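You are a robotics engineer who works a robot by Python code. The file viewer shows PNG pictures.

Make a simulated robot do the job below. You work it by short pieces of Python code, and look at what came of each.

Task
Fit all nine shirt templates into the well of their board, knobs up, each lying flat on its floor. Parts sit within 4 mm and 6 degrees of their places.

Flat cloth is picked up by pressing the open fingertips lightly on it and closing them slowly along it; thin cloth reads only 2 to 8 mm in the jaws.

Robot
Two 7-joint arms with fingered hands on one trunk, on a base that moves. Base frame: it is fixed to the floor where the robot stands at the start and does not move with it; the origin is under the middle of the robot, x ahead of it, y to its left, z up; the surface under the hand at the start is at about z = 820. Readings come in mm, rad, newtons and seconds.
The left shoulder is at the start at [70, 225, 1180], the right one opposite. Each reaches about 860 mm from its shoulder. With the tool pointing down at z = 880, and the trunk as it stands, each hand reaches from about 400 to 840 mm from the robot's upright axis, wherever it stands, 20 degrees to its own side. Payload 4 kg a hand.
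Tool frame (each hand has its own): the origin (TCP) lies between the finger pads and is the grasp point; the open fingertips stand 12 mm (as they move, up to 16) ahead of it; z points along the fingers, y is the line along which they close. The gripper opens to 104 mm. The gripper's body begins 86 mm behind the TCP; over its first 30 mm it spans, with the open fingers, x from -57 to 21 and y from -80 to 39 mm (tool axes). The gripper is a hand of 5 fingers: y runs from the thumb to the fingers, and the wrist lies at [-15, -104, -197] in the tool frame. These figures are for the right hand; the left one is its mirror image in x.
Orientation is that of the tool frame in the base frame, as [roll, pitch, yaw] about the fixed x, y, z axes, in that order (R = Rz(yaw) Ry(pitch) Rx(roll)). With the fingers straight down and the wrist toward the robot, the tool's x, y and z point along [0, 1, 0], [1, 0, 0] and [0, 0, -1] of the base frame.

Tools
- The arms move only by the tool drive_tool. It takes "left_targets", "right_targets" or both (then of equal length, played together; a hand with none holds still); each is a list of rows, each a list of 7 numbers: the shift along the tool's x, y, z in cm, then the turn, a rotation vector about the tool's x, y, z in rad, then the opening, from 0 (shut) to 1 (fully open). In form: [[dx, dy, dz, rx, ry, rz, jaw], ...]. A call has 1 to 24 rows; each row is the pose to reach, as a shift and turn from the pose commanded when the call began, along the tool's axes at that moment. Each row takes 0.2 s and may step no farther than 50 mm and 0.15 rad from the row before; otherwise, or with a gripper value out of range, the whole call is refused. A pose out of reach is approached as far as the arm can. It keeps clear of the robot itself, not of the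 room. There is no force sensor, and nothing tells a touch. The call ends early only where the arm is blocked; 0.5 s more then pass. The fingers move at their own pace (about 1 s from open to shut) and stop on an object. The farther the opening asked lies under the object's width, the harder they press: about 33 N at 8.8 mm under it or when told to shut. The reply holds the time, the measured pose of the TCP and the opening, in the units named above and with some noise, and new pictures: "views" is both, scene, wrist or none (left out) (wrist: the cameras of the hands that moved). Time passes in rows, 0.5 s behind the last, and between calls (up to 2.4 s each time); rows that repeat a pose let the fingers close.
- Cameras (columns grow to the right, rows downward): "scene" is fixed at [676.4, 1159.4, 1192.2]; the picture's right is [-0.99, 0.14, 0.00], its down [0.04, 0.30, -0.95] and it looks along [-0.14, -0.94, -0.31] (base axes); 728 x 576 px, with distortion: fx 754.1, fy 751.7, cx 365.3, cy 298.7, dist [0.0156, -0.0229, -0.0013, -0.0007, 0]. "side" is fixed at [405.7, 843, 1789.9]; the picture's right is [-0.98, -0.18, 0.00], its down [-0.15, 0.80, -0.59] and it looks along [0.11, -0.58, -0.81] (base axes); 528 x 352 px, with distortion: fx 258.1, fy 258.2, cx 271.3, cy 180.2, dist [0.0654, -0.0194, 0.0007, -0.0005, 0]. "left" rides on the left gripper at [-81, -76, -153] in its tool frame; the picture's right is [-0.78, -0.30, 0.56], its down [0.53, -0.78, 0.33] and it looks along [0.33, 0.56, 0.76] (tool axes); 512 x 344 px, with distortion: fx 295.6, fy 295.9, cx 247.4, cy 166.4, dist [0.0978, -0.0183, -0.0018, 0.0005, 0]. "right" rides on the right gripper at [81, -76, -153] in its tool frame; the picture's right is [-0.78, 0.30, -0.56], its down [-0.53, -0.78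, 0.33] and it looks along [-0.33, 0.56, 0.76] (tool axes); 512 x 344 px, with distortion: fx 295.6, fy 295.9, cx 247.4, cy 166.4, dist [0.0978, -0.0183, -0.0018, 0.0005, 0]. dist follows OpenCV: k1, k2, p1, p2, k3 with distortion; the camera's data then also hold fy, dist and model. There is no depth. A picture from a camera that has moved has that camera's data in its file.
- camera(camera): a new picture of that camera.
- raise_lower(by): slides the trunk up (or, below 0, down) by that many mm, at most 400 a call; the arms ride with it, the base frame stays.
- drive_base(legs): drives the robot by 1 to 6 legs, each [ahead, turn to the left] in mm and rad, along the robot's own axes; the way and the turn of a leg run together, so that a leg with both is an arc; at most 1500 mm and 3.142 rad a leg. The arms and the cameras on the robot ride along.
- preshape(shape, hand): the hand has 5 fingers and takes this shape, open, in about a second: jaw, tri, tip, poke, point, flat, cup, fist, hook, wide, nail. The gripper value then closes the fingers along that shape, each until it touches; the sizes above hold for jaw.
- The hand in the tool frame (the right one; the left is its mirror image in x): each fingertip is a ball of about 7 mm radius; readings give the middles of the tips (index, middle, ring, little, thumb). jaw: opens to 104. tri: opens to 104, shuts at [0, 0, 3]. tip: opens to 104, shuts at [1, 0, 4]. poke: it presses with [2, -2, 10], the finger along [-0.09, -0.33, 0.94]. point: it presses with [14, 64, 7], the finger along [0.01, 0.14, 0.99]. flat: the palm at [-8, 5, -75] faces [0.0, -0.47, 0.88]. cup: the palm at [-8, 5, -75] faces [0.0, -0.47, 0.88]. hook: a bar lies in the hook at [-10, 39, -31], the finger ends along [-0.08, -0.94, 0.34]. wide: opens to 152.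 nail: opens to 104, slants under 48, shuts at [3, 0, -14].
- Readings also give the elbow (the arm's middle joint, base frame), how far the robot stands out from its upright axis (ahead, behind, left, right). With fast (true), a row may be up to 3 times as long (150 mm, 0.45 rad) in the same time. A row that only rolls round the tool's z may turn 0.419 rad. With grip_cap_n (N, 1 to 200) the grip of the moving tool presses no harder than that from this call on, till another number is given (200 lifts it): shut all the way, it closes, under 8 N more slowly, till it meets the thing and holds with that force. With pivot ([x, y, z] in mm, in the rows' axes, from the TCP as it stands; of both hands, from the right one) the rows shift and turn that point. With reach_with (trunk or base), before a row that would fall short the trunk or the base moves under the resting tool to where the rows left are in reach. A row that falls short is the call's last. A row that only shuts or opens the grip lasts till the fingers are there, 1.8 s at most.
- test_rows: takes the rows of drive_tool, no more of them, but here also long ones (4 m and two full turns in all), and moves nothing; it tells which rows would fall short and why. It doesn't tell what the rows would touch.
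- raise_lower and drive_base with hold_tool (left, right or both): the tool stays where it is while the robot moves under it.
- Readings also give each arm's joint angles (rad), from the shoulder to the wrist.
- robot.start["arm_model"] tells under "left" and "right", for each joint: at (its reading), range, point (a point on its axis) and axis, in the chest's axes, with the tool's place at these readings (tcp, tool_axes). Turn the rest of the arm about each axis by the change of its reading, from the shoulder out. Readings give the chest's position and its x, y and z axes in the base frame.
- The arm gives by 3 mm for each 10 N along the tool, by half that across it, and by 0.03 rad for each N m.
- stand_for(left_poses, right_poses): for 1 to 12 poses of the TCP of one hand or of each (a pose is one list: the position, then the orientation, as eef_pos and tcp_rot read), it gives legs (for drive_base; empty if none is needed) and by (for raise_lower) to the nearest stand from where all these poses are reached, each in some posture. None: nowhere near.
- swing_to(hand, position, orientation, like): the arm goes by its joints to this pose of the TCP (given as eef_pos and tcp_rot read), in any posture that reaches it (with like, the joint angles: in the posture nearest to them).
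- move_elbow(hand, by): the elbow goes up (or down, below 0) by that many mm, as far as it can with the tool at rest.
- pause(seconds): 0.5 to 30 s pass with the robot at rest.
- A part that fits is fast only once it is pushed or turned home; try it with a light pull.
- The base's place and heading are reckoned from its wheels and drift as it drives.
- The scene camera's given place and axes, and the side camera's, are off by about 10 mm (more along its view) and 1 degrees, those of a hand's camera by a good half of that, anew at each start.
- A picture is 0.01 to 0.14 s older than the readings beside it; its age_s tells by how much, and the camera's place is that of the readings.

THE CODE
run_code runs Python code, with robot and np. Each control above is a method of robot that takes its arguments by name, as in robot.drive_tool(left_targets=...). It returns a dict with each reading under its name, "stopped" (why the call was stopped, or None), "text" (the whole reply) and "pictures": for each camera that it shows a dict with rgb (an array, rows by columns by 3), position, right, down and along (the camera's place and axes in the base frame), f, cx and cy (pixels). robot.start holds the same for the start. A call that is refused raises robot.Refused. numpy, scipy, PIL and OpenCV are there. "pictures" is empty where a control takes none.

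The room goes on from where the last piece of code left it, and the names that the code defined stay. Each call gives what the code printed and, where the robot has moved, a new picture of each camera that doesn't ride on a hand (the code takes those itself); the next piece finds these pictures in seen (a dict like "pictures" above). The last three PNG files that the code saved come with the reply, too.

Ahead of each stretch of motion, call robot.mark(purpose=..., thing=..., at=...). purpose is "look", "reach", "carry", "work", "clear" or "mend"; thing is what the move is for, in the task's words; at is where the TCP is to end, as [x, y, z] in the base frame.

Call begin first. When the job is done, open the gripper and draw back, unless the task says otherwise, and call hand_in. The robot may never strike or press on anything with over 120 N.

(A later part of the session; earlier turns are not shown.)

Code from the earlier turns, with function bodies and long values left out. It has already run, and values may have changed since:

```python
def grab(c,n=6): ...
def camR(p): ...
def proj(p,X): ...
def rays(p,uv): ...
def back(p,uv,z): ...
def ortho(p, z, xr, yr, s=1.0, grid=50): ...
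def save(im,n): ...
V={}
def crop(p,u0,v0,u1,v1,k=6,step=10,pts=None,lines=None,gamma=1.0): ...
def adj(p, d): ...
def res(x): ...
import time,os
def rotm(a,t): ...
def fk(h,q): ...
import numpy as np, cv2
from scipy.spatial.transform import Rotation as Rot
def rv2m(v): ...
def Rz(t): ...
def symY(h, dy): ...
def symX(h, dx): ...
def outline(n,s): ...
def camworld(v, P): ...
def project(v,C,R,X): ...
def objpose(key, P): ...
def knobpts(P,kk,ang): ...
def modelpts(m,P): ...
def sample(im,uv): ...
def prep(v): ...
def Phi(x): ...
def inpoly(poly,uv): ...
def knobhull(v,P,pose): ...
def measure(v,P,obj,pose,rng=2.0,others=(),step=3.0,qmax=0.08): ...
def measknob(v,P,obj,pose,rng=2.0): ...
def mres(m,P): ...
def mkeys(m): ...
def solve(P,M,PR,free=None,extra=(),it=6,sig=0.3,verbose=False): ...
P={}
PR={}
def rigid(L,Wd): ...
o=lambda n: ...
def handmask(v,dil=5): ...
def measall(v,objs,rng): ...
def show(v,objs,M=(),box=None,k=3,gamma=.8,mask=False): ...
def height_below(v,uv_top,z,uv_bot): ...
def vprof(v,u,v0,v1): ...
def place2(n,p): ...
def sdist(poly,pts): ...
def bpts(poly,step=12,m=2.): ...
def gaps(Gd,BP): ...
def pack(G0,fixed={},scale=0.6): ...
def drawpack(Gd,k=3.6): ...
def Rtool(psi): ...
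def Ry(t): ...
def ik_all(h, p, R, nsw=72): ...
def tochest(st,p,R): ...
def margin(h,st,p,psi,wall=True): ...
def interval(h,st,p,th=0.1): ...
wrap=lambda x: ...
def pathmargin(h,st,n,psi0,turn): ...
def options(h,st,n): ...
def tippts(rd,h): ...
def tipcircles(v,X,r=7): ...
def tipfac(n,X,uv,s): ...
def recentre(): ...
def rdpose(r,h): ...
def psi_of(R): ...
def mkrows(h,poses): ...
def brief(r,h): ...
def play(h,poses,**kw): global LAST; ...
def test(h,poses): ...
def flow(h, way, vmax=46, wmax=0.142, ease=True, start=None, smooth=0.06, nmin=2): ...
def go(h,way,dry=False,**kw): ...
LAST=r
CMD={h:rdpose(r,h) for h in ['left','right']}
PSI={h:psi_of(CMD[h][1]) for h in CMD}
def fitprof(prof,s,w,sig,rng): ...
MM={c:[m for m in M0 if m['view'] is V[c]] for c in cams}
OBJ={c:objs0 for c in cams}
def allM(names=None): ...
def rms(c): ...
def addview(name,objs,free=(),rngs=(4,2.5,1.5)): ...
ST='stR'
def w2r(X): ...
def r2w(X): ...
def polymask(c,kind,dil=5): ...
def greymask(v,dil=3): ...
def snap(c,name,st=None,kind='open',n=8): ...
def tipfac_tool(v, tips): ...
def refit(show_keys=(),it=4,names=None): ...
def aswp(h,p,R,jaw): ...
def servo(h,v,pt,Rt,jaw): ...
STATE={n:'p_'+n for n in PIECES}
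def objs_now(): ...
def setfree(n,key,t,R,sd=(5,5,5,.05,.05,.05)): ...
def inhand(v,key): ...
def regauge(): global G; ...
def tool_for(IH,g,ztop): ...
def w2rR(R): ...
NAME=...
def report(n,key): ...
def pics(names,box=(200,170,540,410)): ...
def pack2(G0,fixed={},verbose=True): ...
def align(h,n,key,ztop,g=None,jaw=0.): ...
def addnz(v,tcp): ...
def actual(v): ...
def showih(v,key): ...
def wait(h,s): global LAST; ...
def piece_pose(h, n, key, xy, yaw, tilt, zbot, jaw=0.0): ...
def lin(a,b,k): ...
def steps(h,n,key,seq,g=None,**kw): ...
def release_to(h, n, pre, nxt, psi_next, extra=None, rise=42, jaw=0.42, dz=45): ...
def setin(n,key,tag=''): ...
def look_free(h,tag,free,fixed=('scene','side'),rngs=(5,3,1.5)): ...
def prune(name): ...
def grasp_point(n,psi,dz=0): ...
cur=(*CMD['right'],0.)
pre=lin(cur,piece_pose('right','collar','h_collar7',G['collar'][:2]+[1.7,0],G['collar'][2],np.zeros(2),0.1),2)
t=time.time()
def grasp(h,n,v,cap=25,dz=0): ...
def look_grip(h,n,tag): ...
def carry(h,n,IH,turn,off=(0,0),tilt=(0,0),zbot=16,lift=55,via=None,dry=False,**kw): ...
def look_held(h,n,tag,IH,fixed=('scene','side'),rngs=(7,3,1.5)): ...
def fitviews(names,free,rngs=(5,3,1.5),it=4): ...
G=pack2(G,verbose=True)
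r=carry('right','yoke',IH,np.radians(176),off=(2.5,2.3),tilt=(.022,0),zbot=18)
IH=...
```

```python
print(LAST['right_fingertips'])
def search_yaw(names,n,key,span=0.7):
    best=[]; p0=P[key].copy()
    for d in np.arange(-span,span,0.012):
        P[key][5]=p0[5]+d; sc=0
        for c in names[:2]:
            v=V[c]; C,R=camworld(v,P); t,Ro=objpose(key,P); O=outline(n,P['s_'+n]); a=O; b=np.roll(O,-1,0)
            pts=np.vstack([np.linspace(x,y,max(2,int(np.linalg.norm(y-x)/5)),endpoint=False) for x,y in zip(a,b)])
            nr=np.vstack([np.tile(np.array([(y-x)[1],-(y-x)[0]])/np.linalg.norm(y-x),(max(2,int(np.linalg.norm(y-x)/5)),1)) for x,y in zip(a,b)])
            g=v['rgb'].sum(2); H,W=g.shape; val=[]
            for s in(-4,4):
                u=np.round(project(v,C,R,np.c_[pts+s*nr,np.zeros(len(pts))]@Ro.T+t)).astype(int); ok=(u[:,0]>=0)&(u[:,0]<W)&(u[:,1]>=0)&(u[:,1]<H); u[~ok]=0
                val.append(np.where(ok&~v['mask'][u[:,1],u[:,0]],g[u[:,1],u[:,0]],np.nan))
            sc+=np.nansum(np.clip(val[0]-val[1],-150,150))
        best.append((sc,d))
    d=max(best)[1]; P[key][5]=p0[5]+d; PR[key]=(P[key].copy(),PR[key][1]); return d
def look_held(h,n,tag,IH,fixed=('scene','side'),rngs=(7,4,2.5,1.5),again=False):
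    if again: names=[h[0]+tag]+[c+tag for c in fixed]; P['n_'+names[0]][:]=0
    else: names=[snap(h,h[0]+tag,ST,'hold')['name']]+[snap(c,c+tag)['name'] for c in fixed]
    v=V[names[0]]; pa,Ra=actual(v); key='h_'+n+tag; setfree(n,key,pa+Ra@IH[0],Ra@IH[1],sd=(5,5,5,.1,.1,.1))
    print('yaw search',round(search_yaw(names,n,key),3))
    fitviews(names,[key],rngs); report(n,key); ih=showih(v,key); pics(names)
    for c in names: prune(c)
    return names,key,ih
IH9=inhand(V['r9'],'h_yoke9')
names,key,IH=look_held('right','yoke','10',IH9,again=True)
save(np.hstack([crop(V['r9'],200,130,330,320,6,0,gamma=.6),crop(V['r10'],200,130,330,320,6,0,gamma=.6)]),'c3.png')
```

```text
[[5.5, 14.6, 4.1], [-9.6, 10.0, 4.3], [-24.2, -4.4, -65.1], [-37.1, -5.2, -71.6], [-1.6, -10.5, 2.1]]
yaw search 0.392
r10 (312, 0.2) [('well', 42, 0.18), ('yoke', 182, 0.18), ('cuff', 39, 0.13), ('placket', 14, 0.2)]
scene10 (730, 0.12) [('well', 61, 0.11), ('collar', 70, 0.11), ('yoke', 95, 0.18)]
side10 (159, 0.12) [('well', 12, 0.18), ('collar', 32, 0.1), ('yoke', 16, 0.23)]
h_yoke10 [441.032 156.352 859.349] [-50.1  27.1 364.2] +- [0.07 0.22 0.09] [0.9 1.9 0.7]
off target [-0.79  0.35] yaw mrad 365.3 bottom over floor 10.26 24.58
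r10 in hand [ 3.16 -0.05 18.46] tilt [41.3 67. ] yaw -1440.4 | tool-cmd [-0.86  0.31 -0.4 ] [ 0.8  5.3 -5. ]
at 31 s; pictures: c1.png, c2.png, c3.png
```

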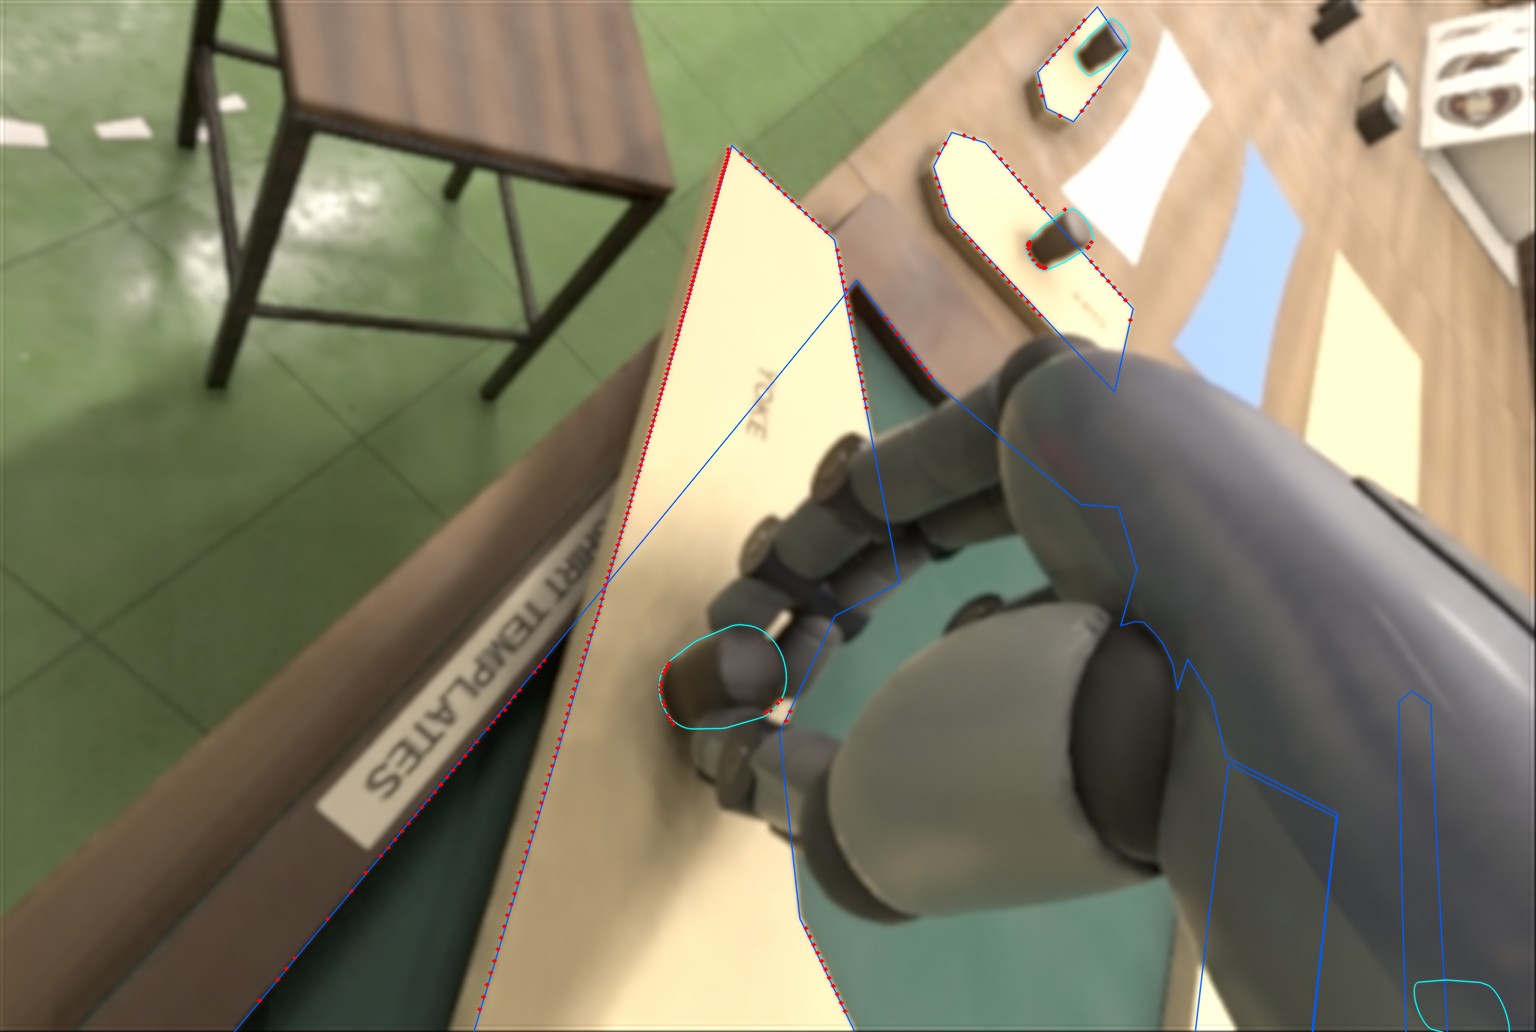

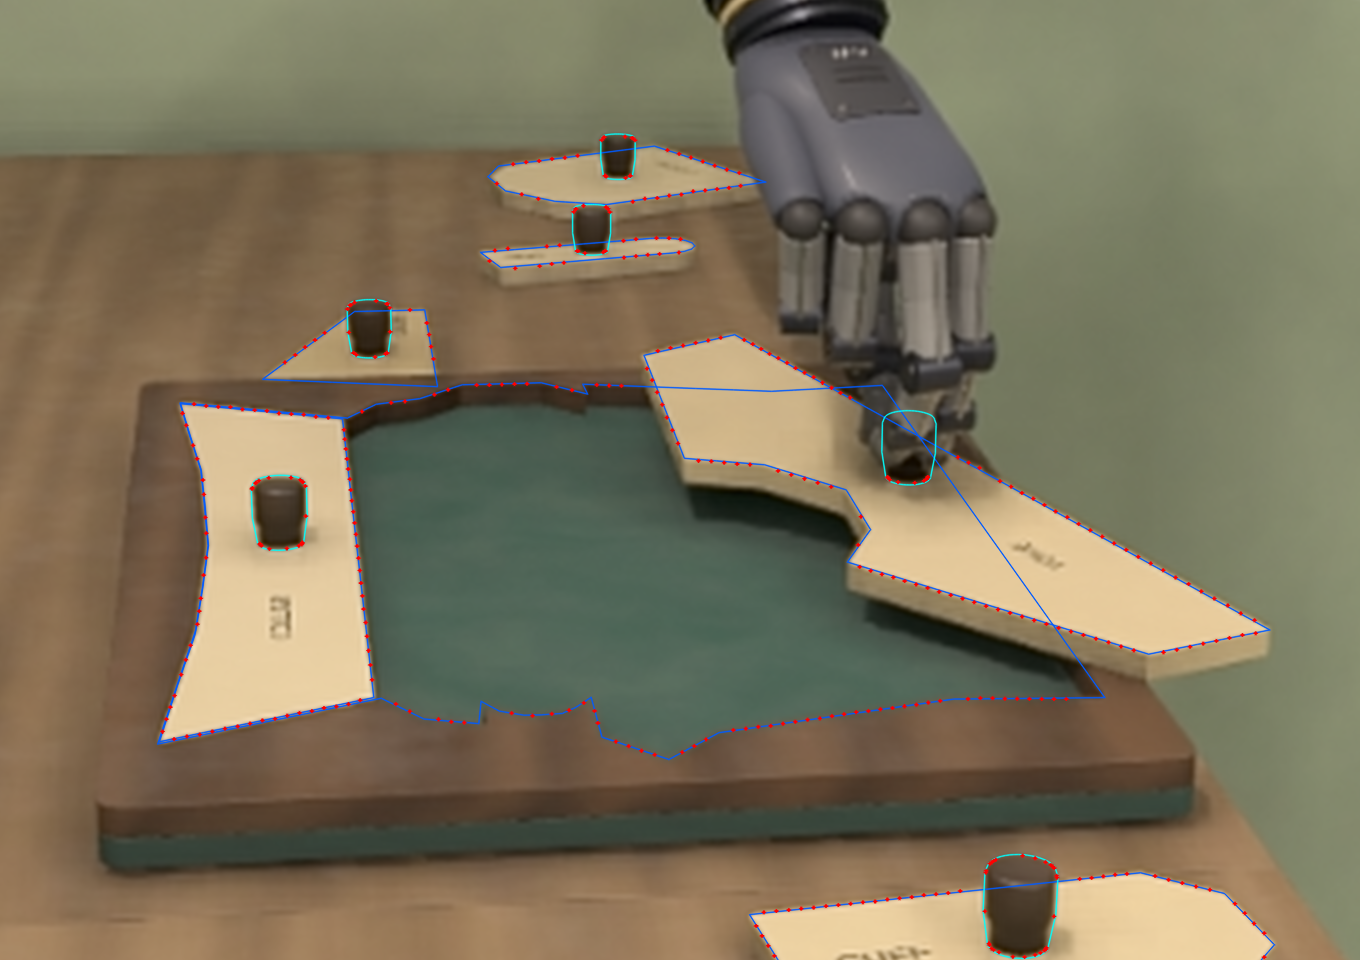

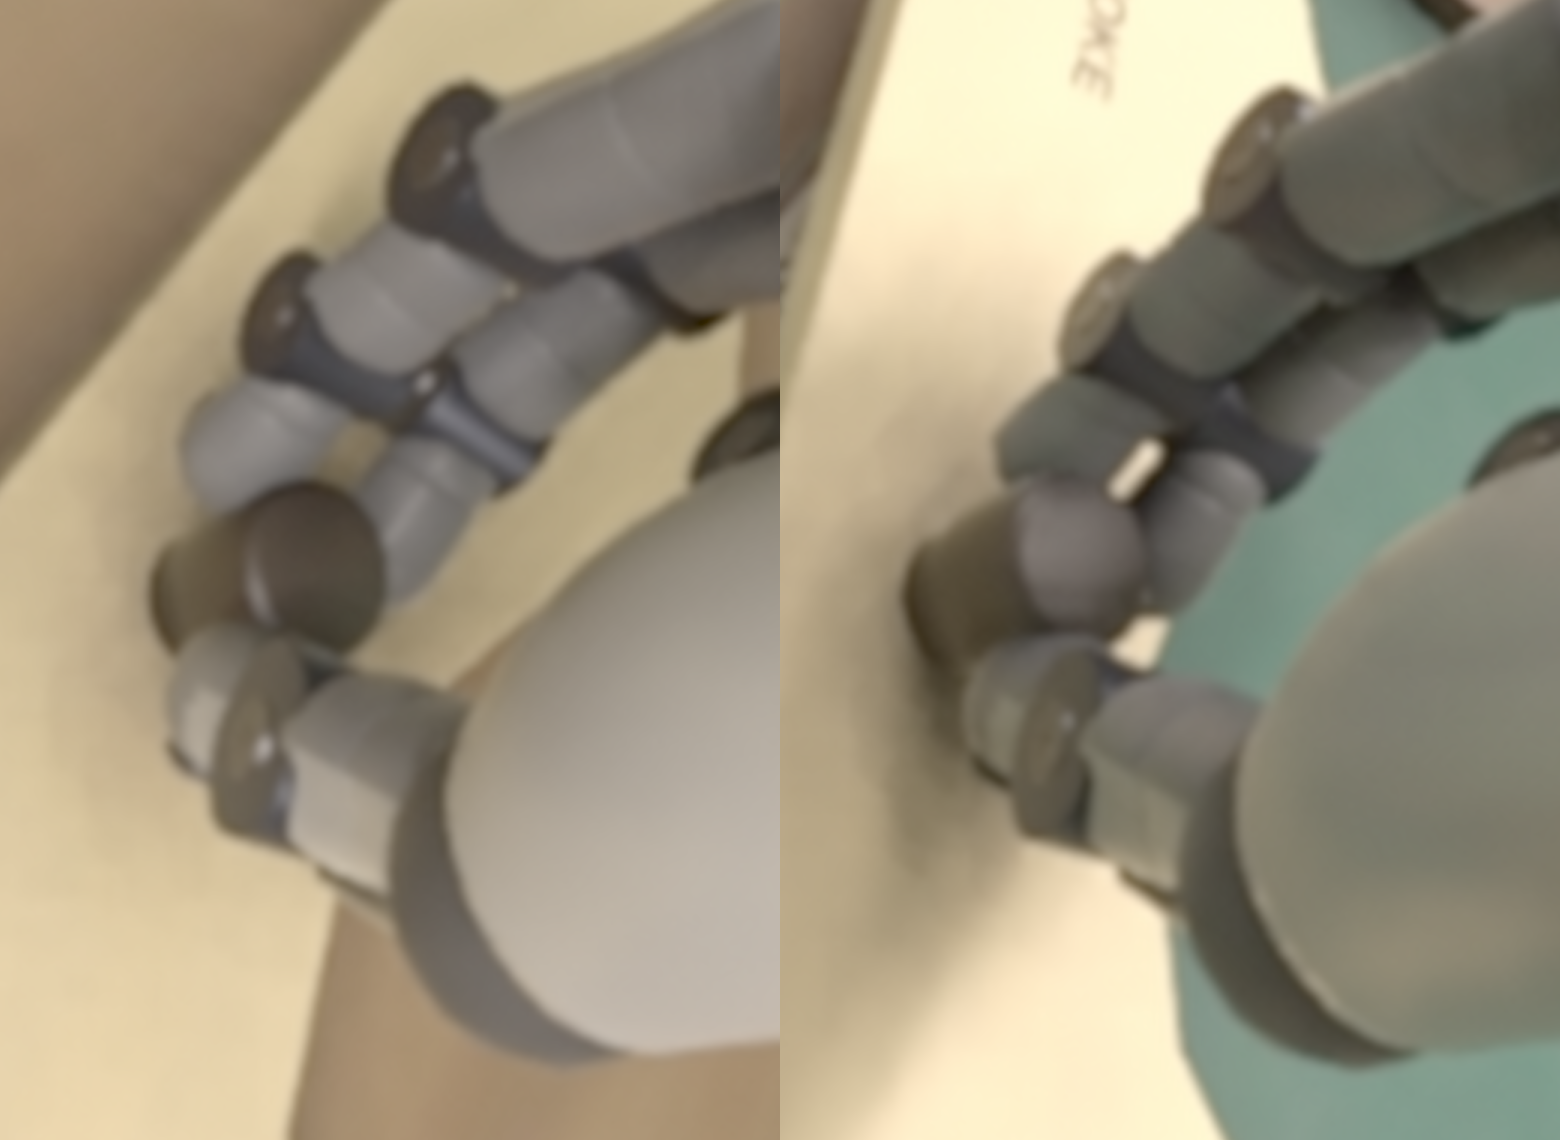

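```python
robot.mark(purpose='mend',thing='yoke template',at=[444,160,877])
r=steps('right','yoke','h_yoke10',[((2.5,2.3),(.015,0),18,5),((2.5,2.3),(.015,0),18,1)],grip_cap_n=14)
print(r['right_fingertips'])
names,key,IH=look_held('right','yoke','11',IH)
save(np.hstack([crop(V['r10'],200,130,330,320,6,0,gamma=.6),crop(V['r11'],200,130,330,320,6,0,gamma=.6)]),'c3.png')
```

```text
every row is in reach
right t 32.4 stop None pos [446.9 156.8 879.3] psi 82.76 w 8.8 | meas-cmd [ 0.  -1.5  0.5] [ 4.3  6.  -5.3] | q [0.887, 0.789, -1.148, 2.079, 0.925, -1.0, 0.229] elbow [442.6, -270.5, 1032.6] chest z 1183.3
[[9.6, 14.8, 4.0], [-9.6, 7.7, 1.9], [-24.2, -4.4, -65.1], [-37.1, -5.2, -71.6], [-1.6, -10.5, 2.4]]
yaw search 0.152
r11 (327, 0.14) [('well', 54, 0.23), ('yoke', 179, 0.18), ('cuff', 48, 0.08)]
scene11 (716, 0.12) [('well', 58, 0.09), ('collar', 70, 0.11), ('yoke', 77, 0.28)]
side11 (157, 0.12) [('well', 8, 0.1), ('collar', 32, 0.1), ('yoke', 19, 0.27)]
h_yoke11 [442.777 158.019 859.903] [-32.9 -12.1 142.5] +- [0.07 0.2  0.1 ] [0.7 1.8 0.7]
off target [0.95 2.02] yaw mrad 143.7 bottom over floor 11.73 23.53
r11 in hand [ 4.86  0.36 19.29] tilt [ 24.1 113.4] yaw -1299.0 | tool-cmd [-0.64 -0.37  0.19] [ 3.1  4.  -2. ]
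at 32 s; pictures: scene, side, c1.png, c2.png, c3.png
```

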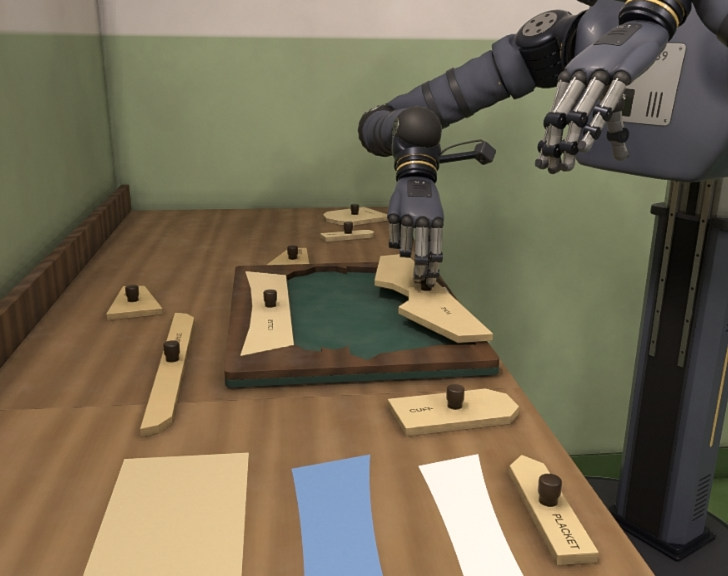

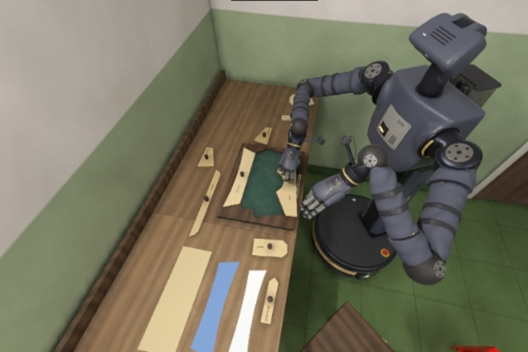

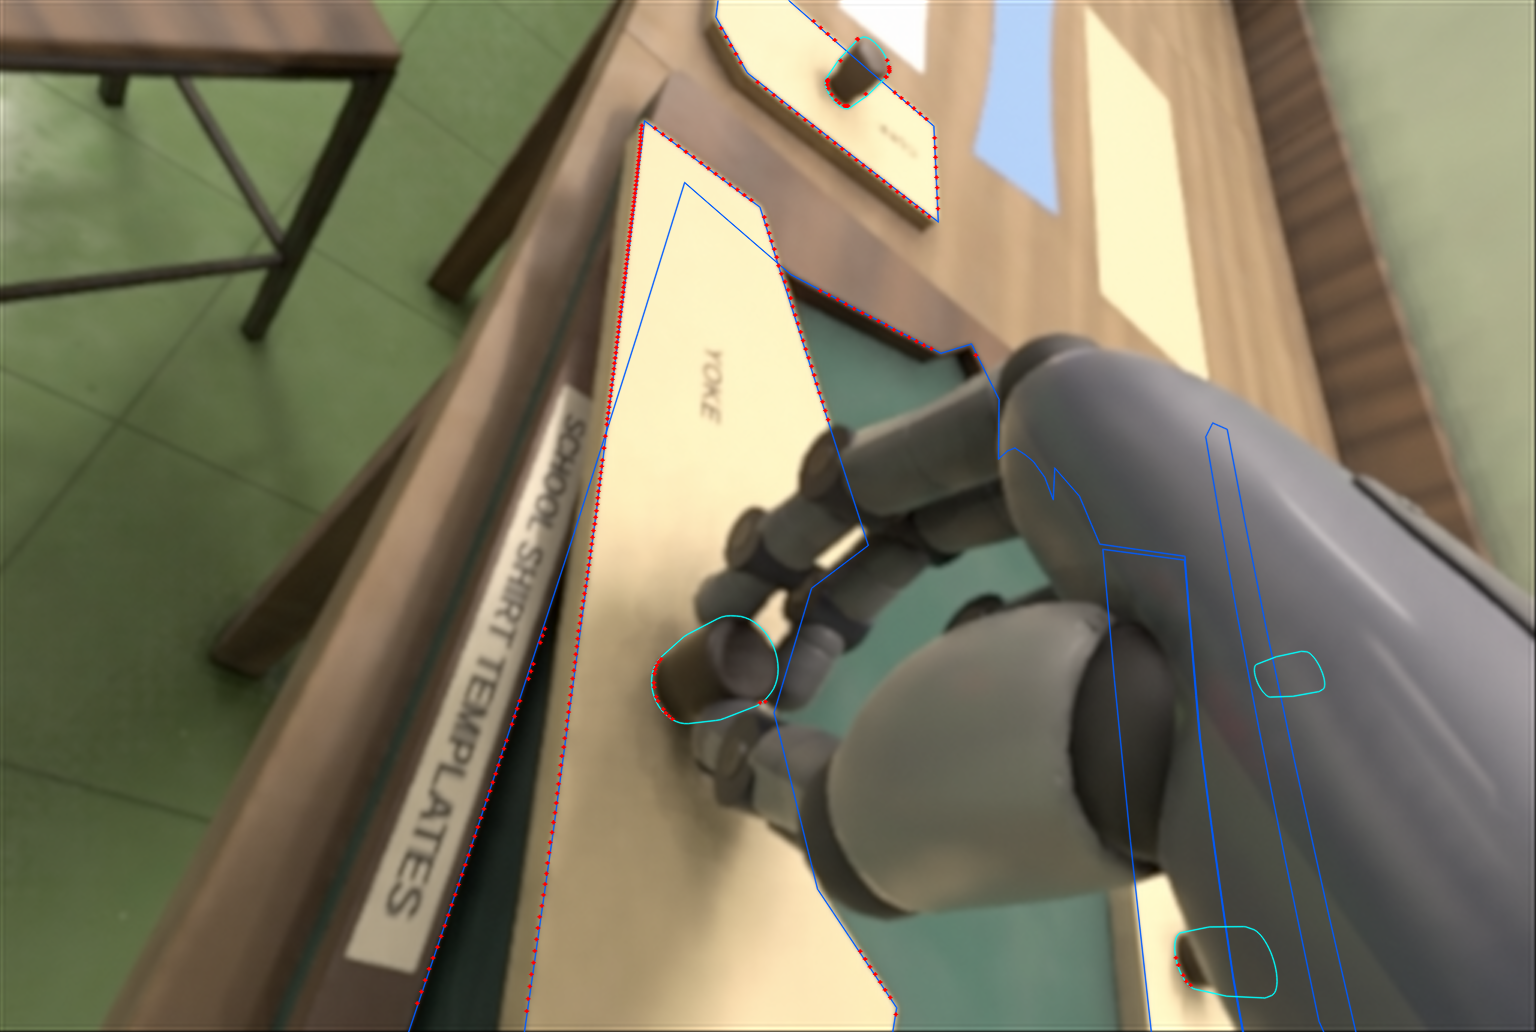

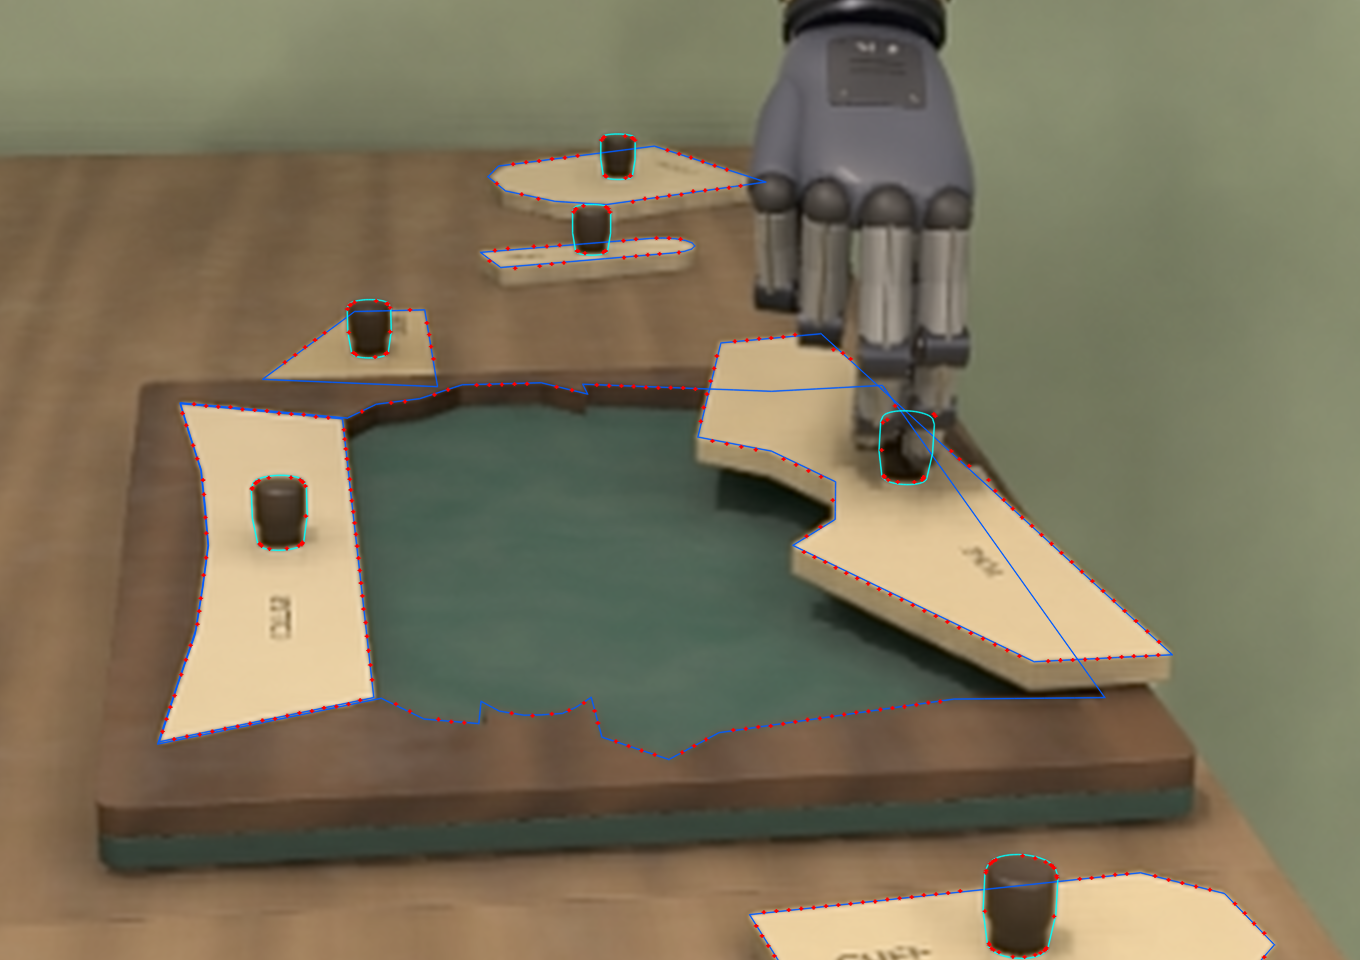

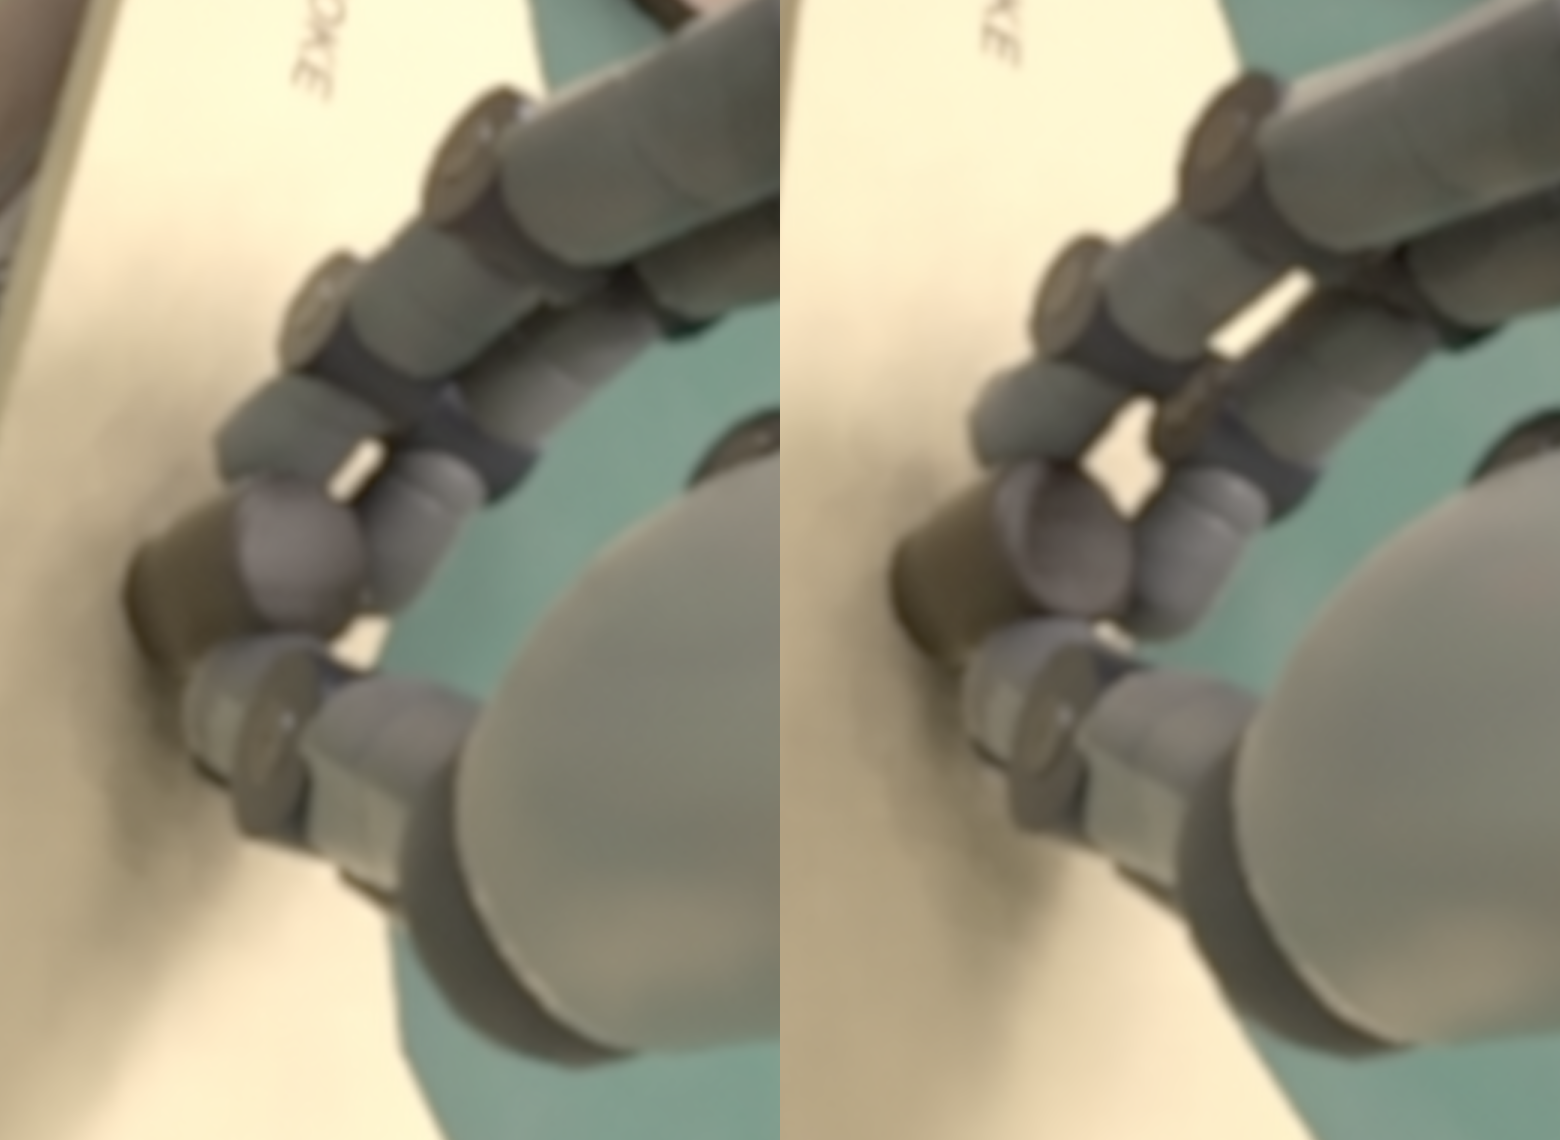

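```python
robot.mark(purpose='mend',thing='yoke template',at=[460,152,866])
r=steps('right','yoke','h_yoke11',[((13,-6,-.04),(-.008,0),12,2),((16,-7,-.07),(-.005,0.005),5.8,2)])
print(r['right_fingertips'])
names,key,IH=look_held('right','yoke','12',IH)
save(np.hstack([crop(V['r11'],200,130,330,320,6,0,gamma=.6),crop(V['r12'],200,130,330,320,6,0,gamma=.6)]),'c3.png')
```

```text
every row is in reach
right t 33.6 stop None pos [462.  147.5 867.4] psi 70.79 w 8.6 | meas-cmd [ 0.4 -0.4  0.7] [2.7 2.3 1.3] | q [0.801, 0.803, -1.112, 2.107, 0.728, -1.028, 0.461] elbow [433.3, -281.3, 1019.1] chest z 1183.3
[[9.6, 14.8, 4.0], [-8.3, 7.0, 3.0], [-24.2, -4.4, -65.1], [-37.1, -5.2, -71.6], [-1.1, -9.7, 2.1]]
yaw search -0.04
r12 (300, 0.14) [('well', 113, 0.15), ('collar', 2, 0.09), ('stand', 21, 0.12), ('yoke', 128, 0.2), ('cuff', 19, 0.09)]
scene12 (698, 0.11) [('well', 62, 0.09), ('collar', 70, 0.11), ('yoke', 67, 0.18)]
side12 (173, 0.12) [('well', 12, 0.09), ('collar', 32, 0.1), ('yoke', 29, 0.16)]
h_yoke12 [457.439 148.983 848.327] [ -24.4   27.8 -117.7] +- [0.08 0.18 0.12] [0.9 2.1 0.8]
off target [15.62 -7.02] yaw mrad -116.5 bottom over floor 1.15 11.45
r12 in hand [ 5.69  0.01 19.32] tilt [ 43.5 138.4] yaw -1347.8 | tool-cmd [-0.26 -0.15  0.65] [ 1.5 -0.5 -2.2]
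at 34 s; pictures: scene, side, c1.png, c2.png, c3.png
```

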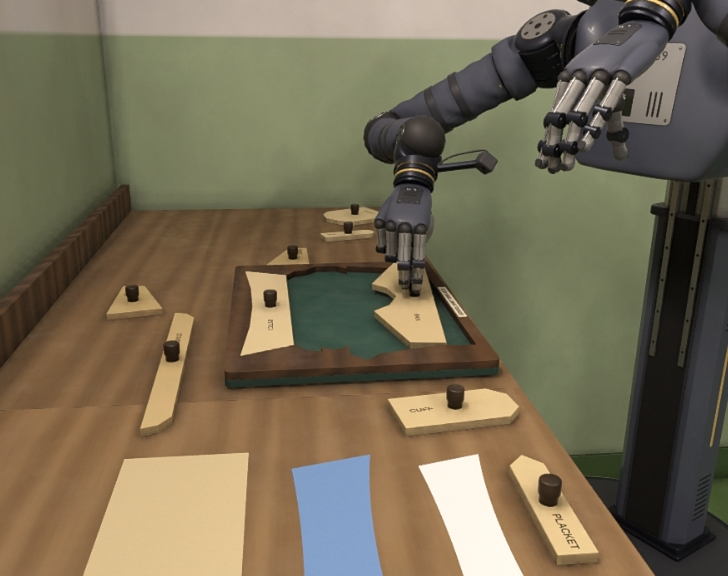

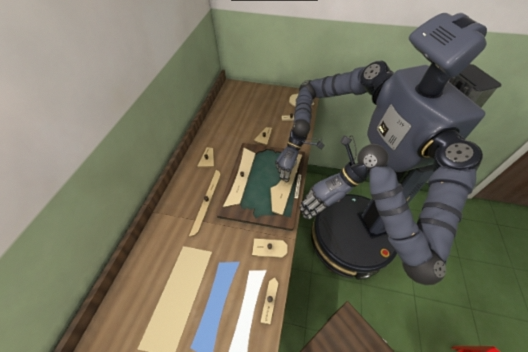

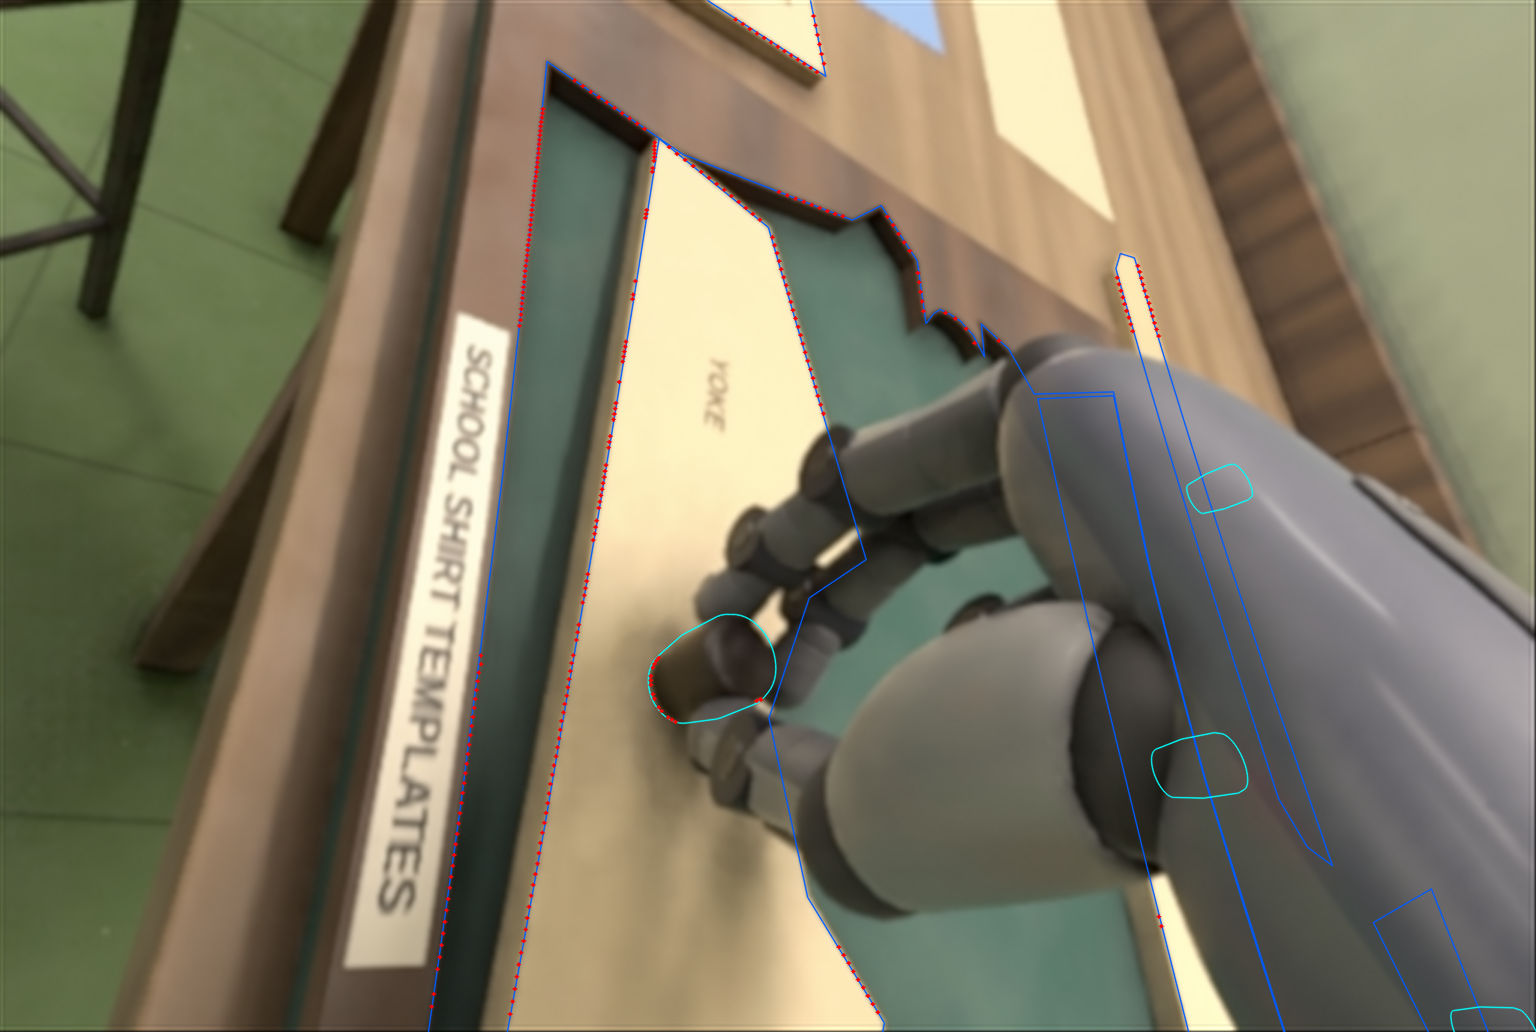

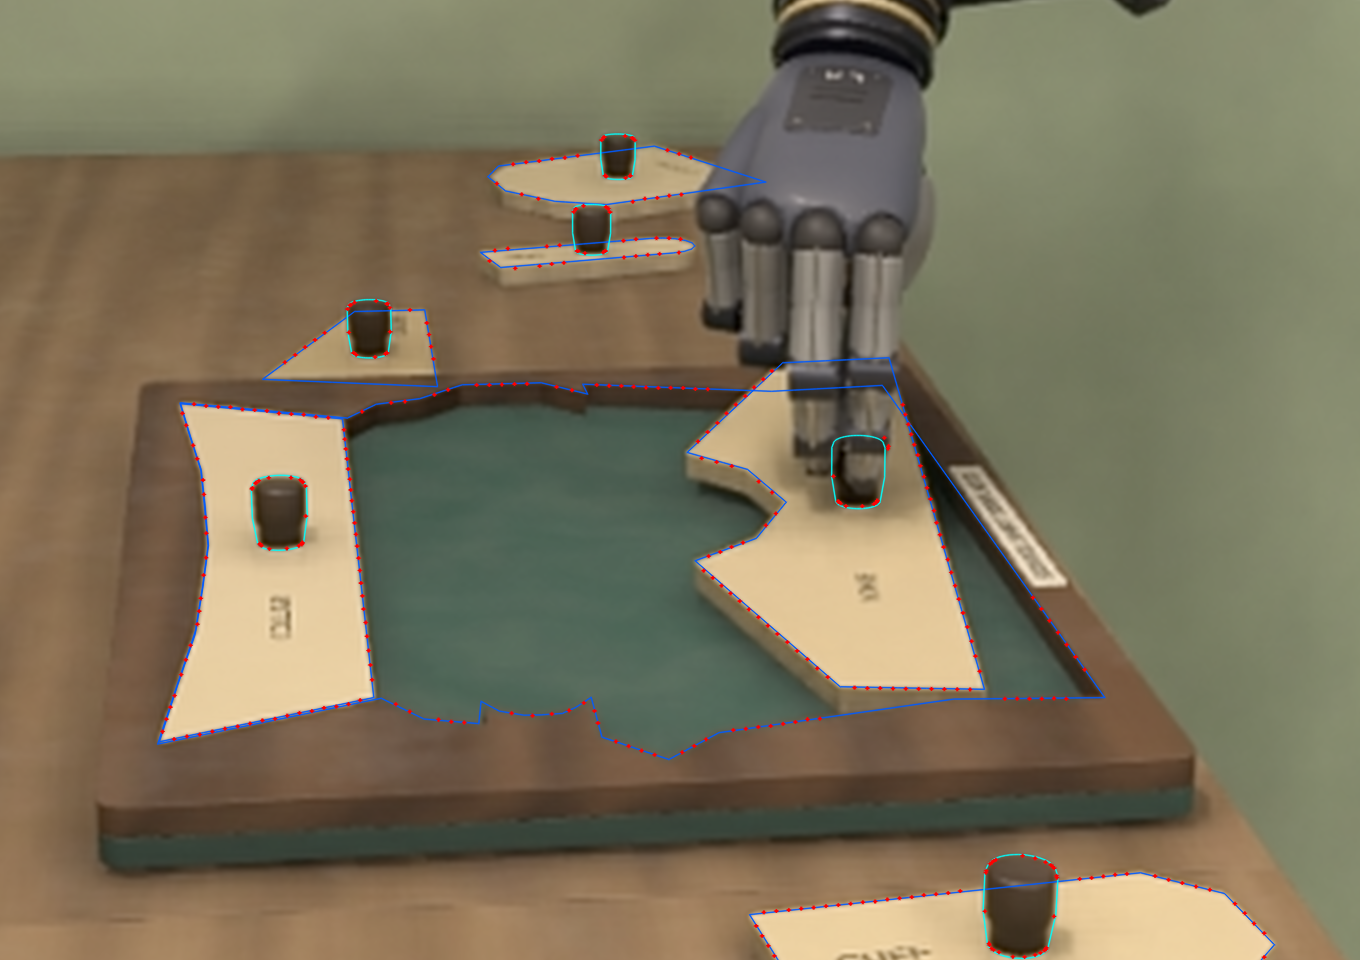

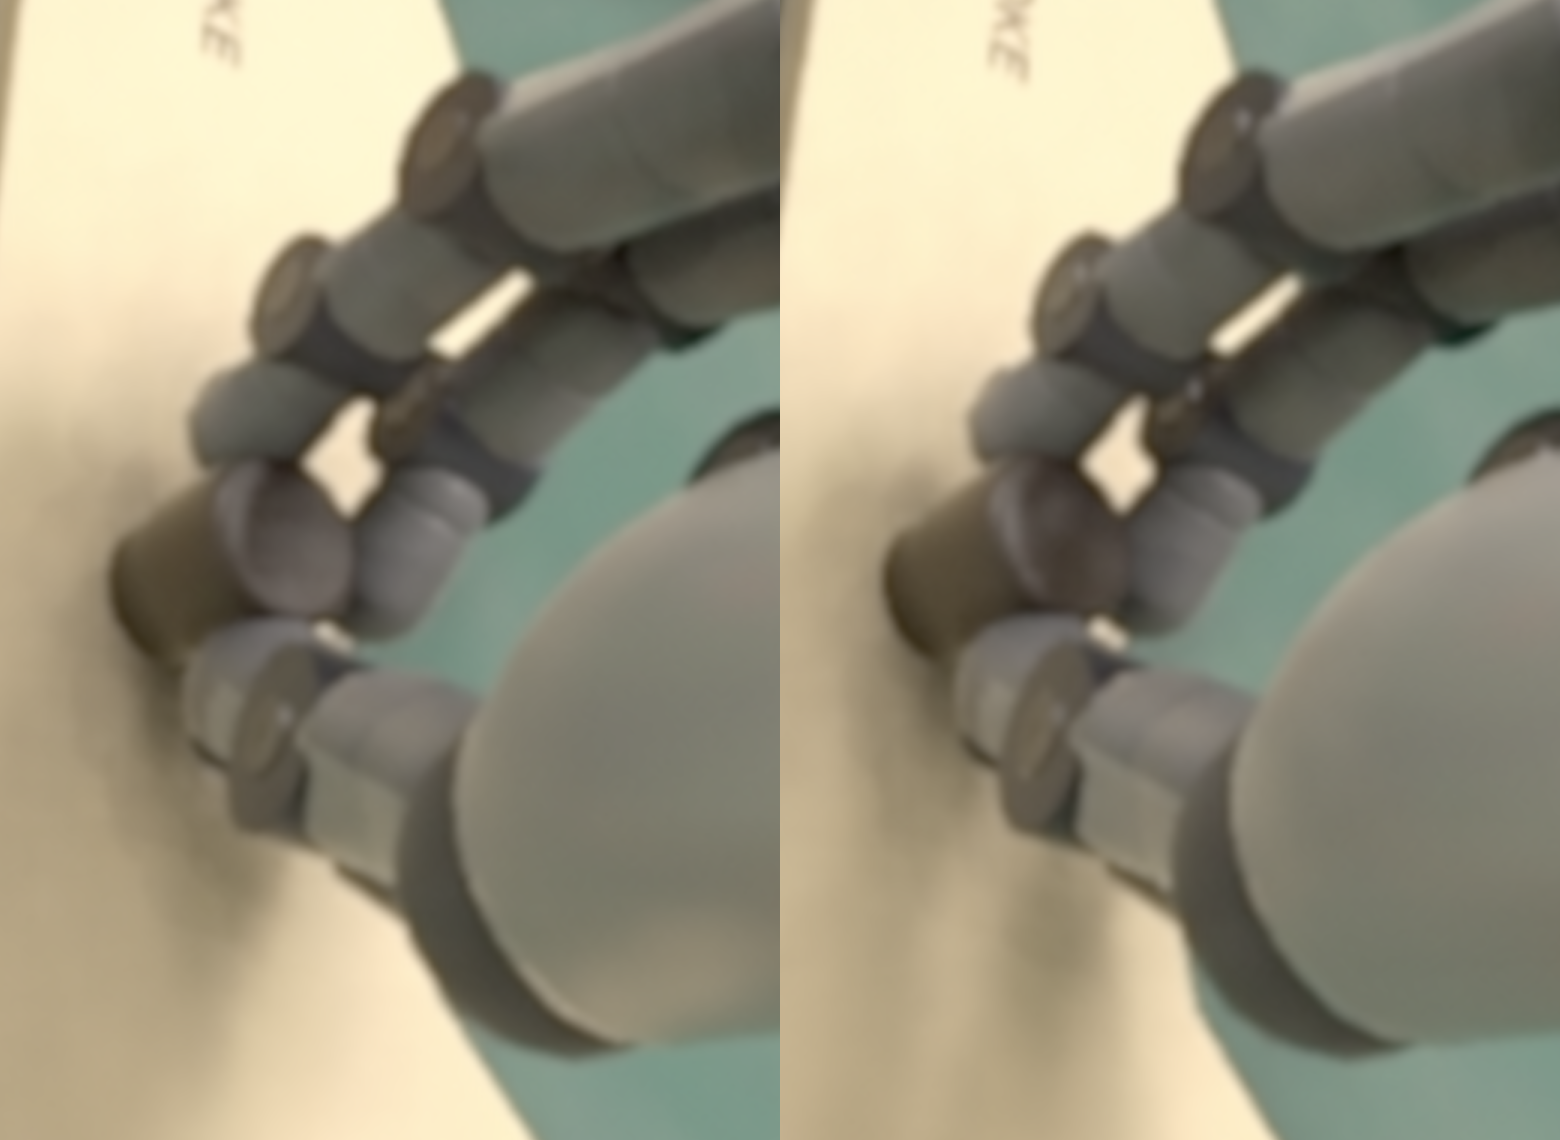

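```python
robot.mark(purpose='carry',thing='yoke template',at=[445,159,861])
r=steps('right','yoke','h_yoke12',[((1.5,-0.5,-.01),(-.026,0.0),5.8,3),((-1.4,.6,0),(-.026,0),5.4,2),((-1.4,.5,0),(0,0),0.0,3)])
print(r['right_fingertips'])
names,key,IH=look_held('right','yoke','13',IH)
```

```text
every row is in reach
right t 35.5 stop None pos [445.7 154.9 860.5] psi 77.58 w 8.2 | meas-cmd [ 1.2 -0.4 -0.1] [-4.7  0.1  0.6] | q [0.796, 0.805, -1.155, 2.108, 0.74, -0.944, 0.365] elbow [427.7, -283.2, 1025.5] chest z 1186.0
[[10.5, 14.9, 3.2], [-7.9, 7.9, 3.3], [-24.2, -4.4, -65.1], [-37.1, -5.2, -71.6], [-0.7, -9.6, 2.7]]
yaw search 0.008
r13 (179, 0.11) [('well', 20, 0.14), ('yoke', 101, 0.15), ('cuff', 41, 0.08)]
scene13 (697, 0.12) [('well', 60, 0.09), ('collar', 70, 0.11), ('yoke', 57, 0.18)]
side13 (157, 0.13) [('well', 9, 0.12), ('collar', 32, 0.1), ('yoke', 16, 0.19)]
h_yoke13 [441.165 156.838 842.824] [ 0.9 -5.9 -3. ] +- [0.14 0.22 0.13] [0.8 2.4 1. ]
off target [-0.66  0.84] yaw mrad -1.8 bottom over floor 0.33 1.05
r13 in hand [ 5.96 -0.16 18.2 ] tilt [ 41.4 128.9] yaw -1351.4 | tool-cmd [0.84 0.54 0.24] [-6.3 -2.2  0.1]
at 35 s; pictures: scene, side, c1.png, c2.png
```

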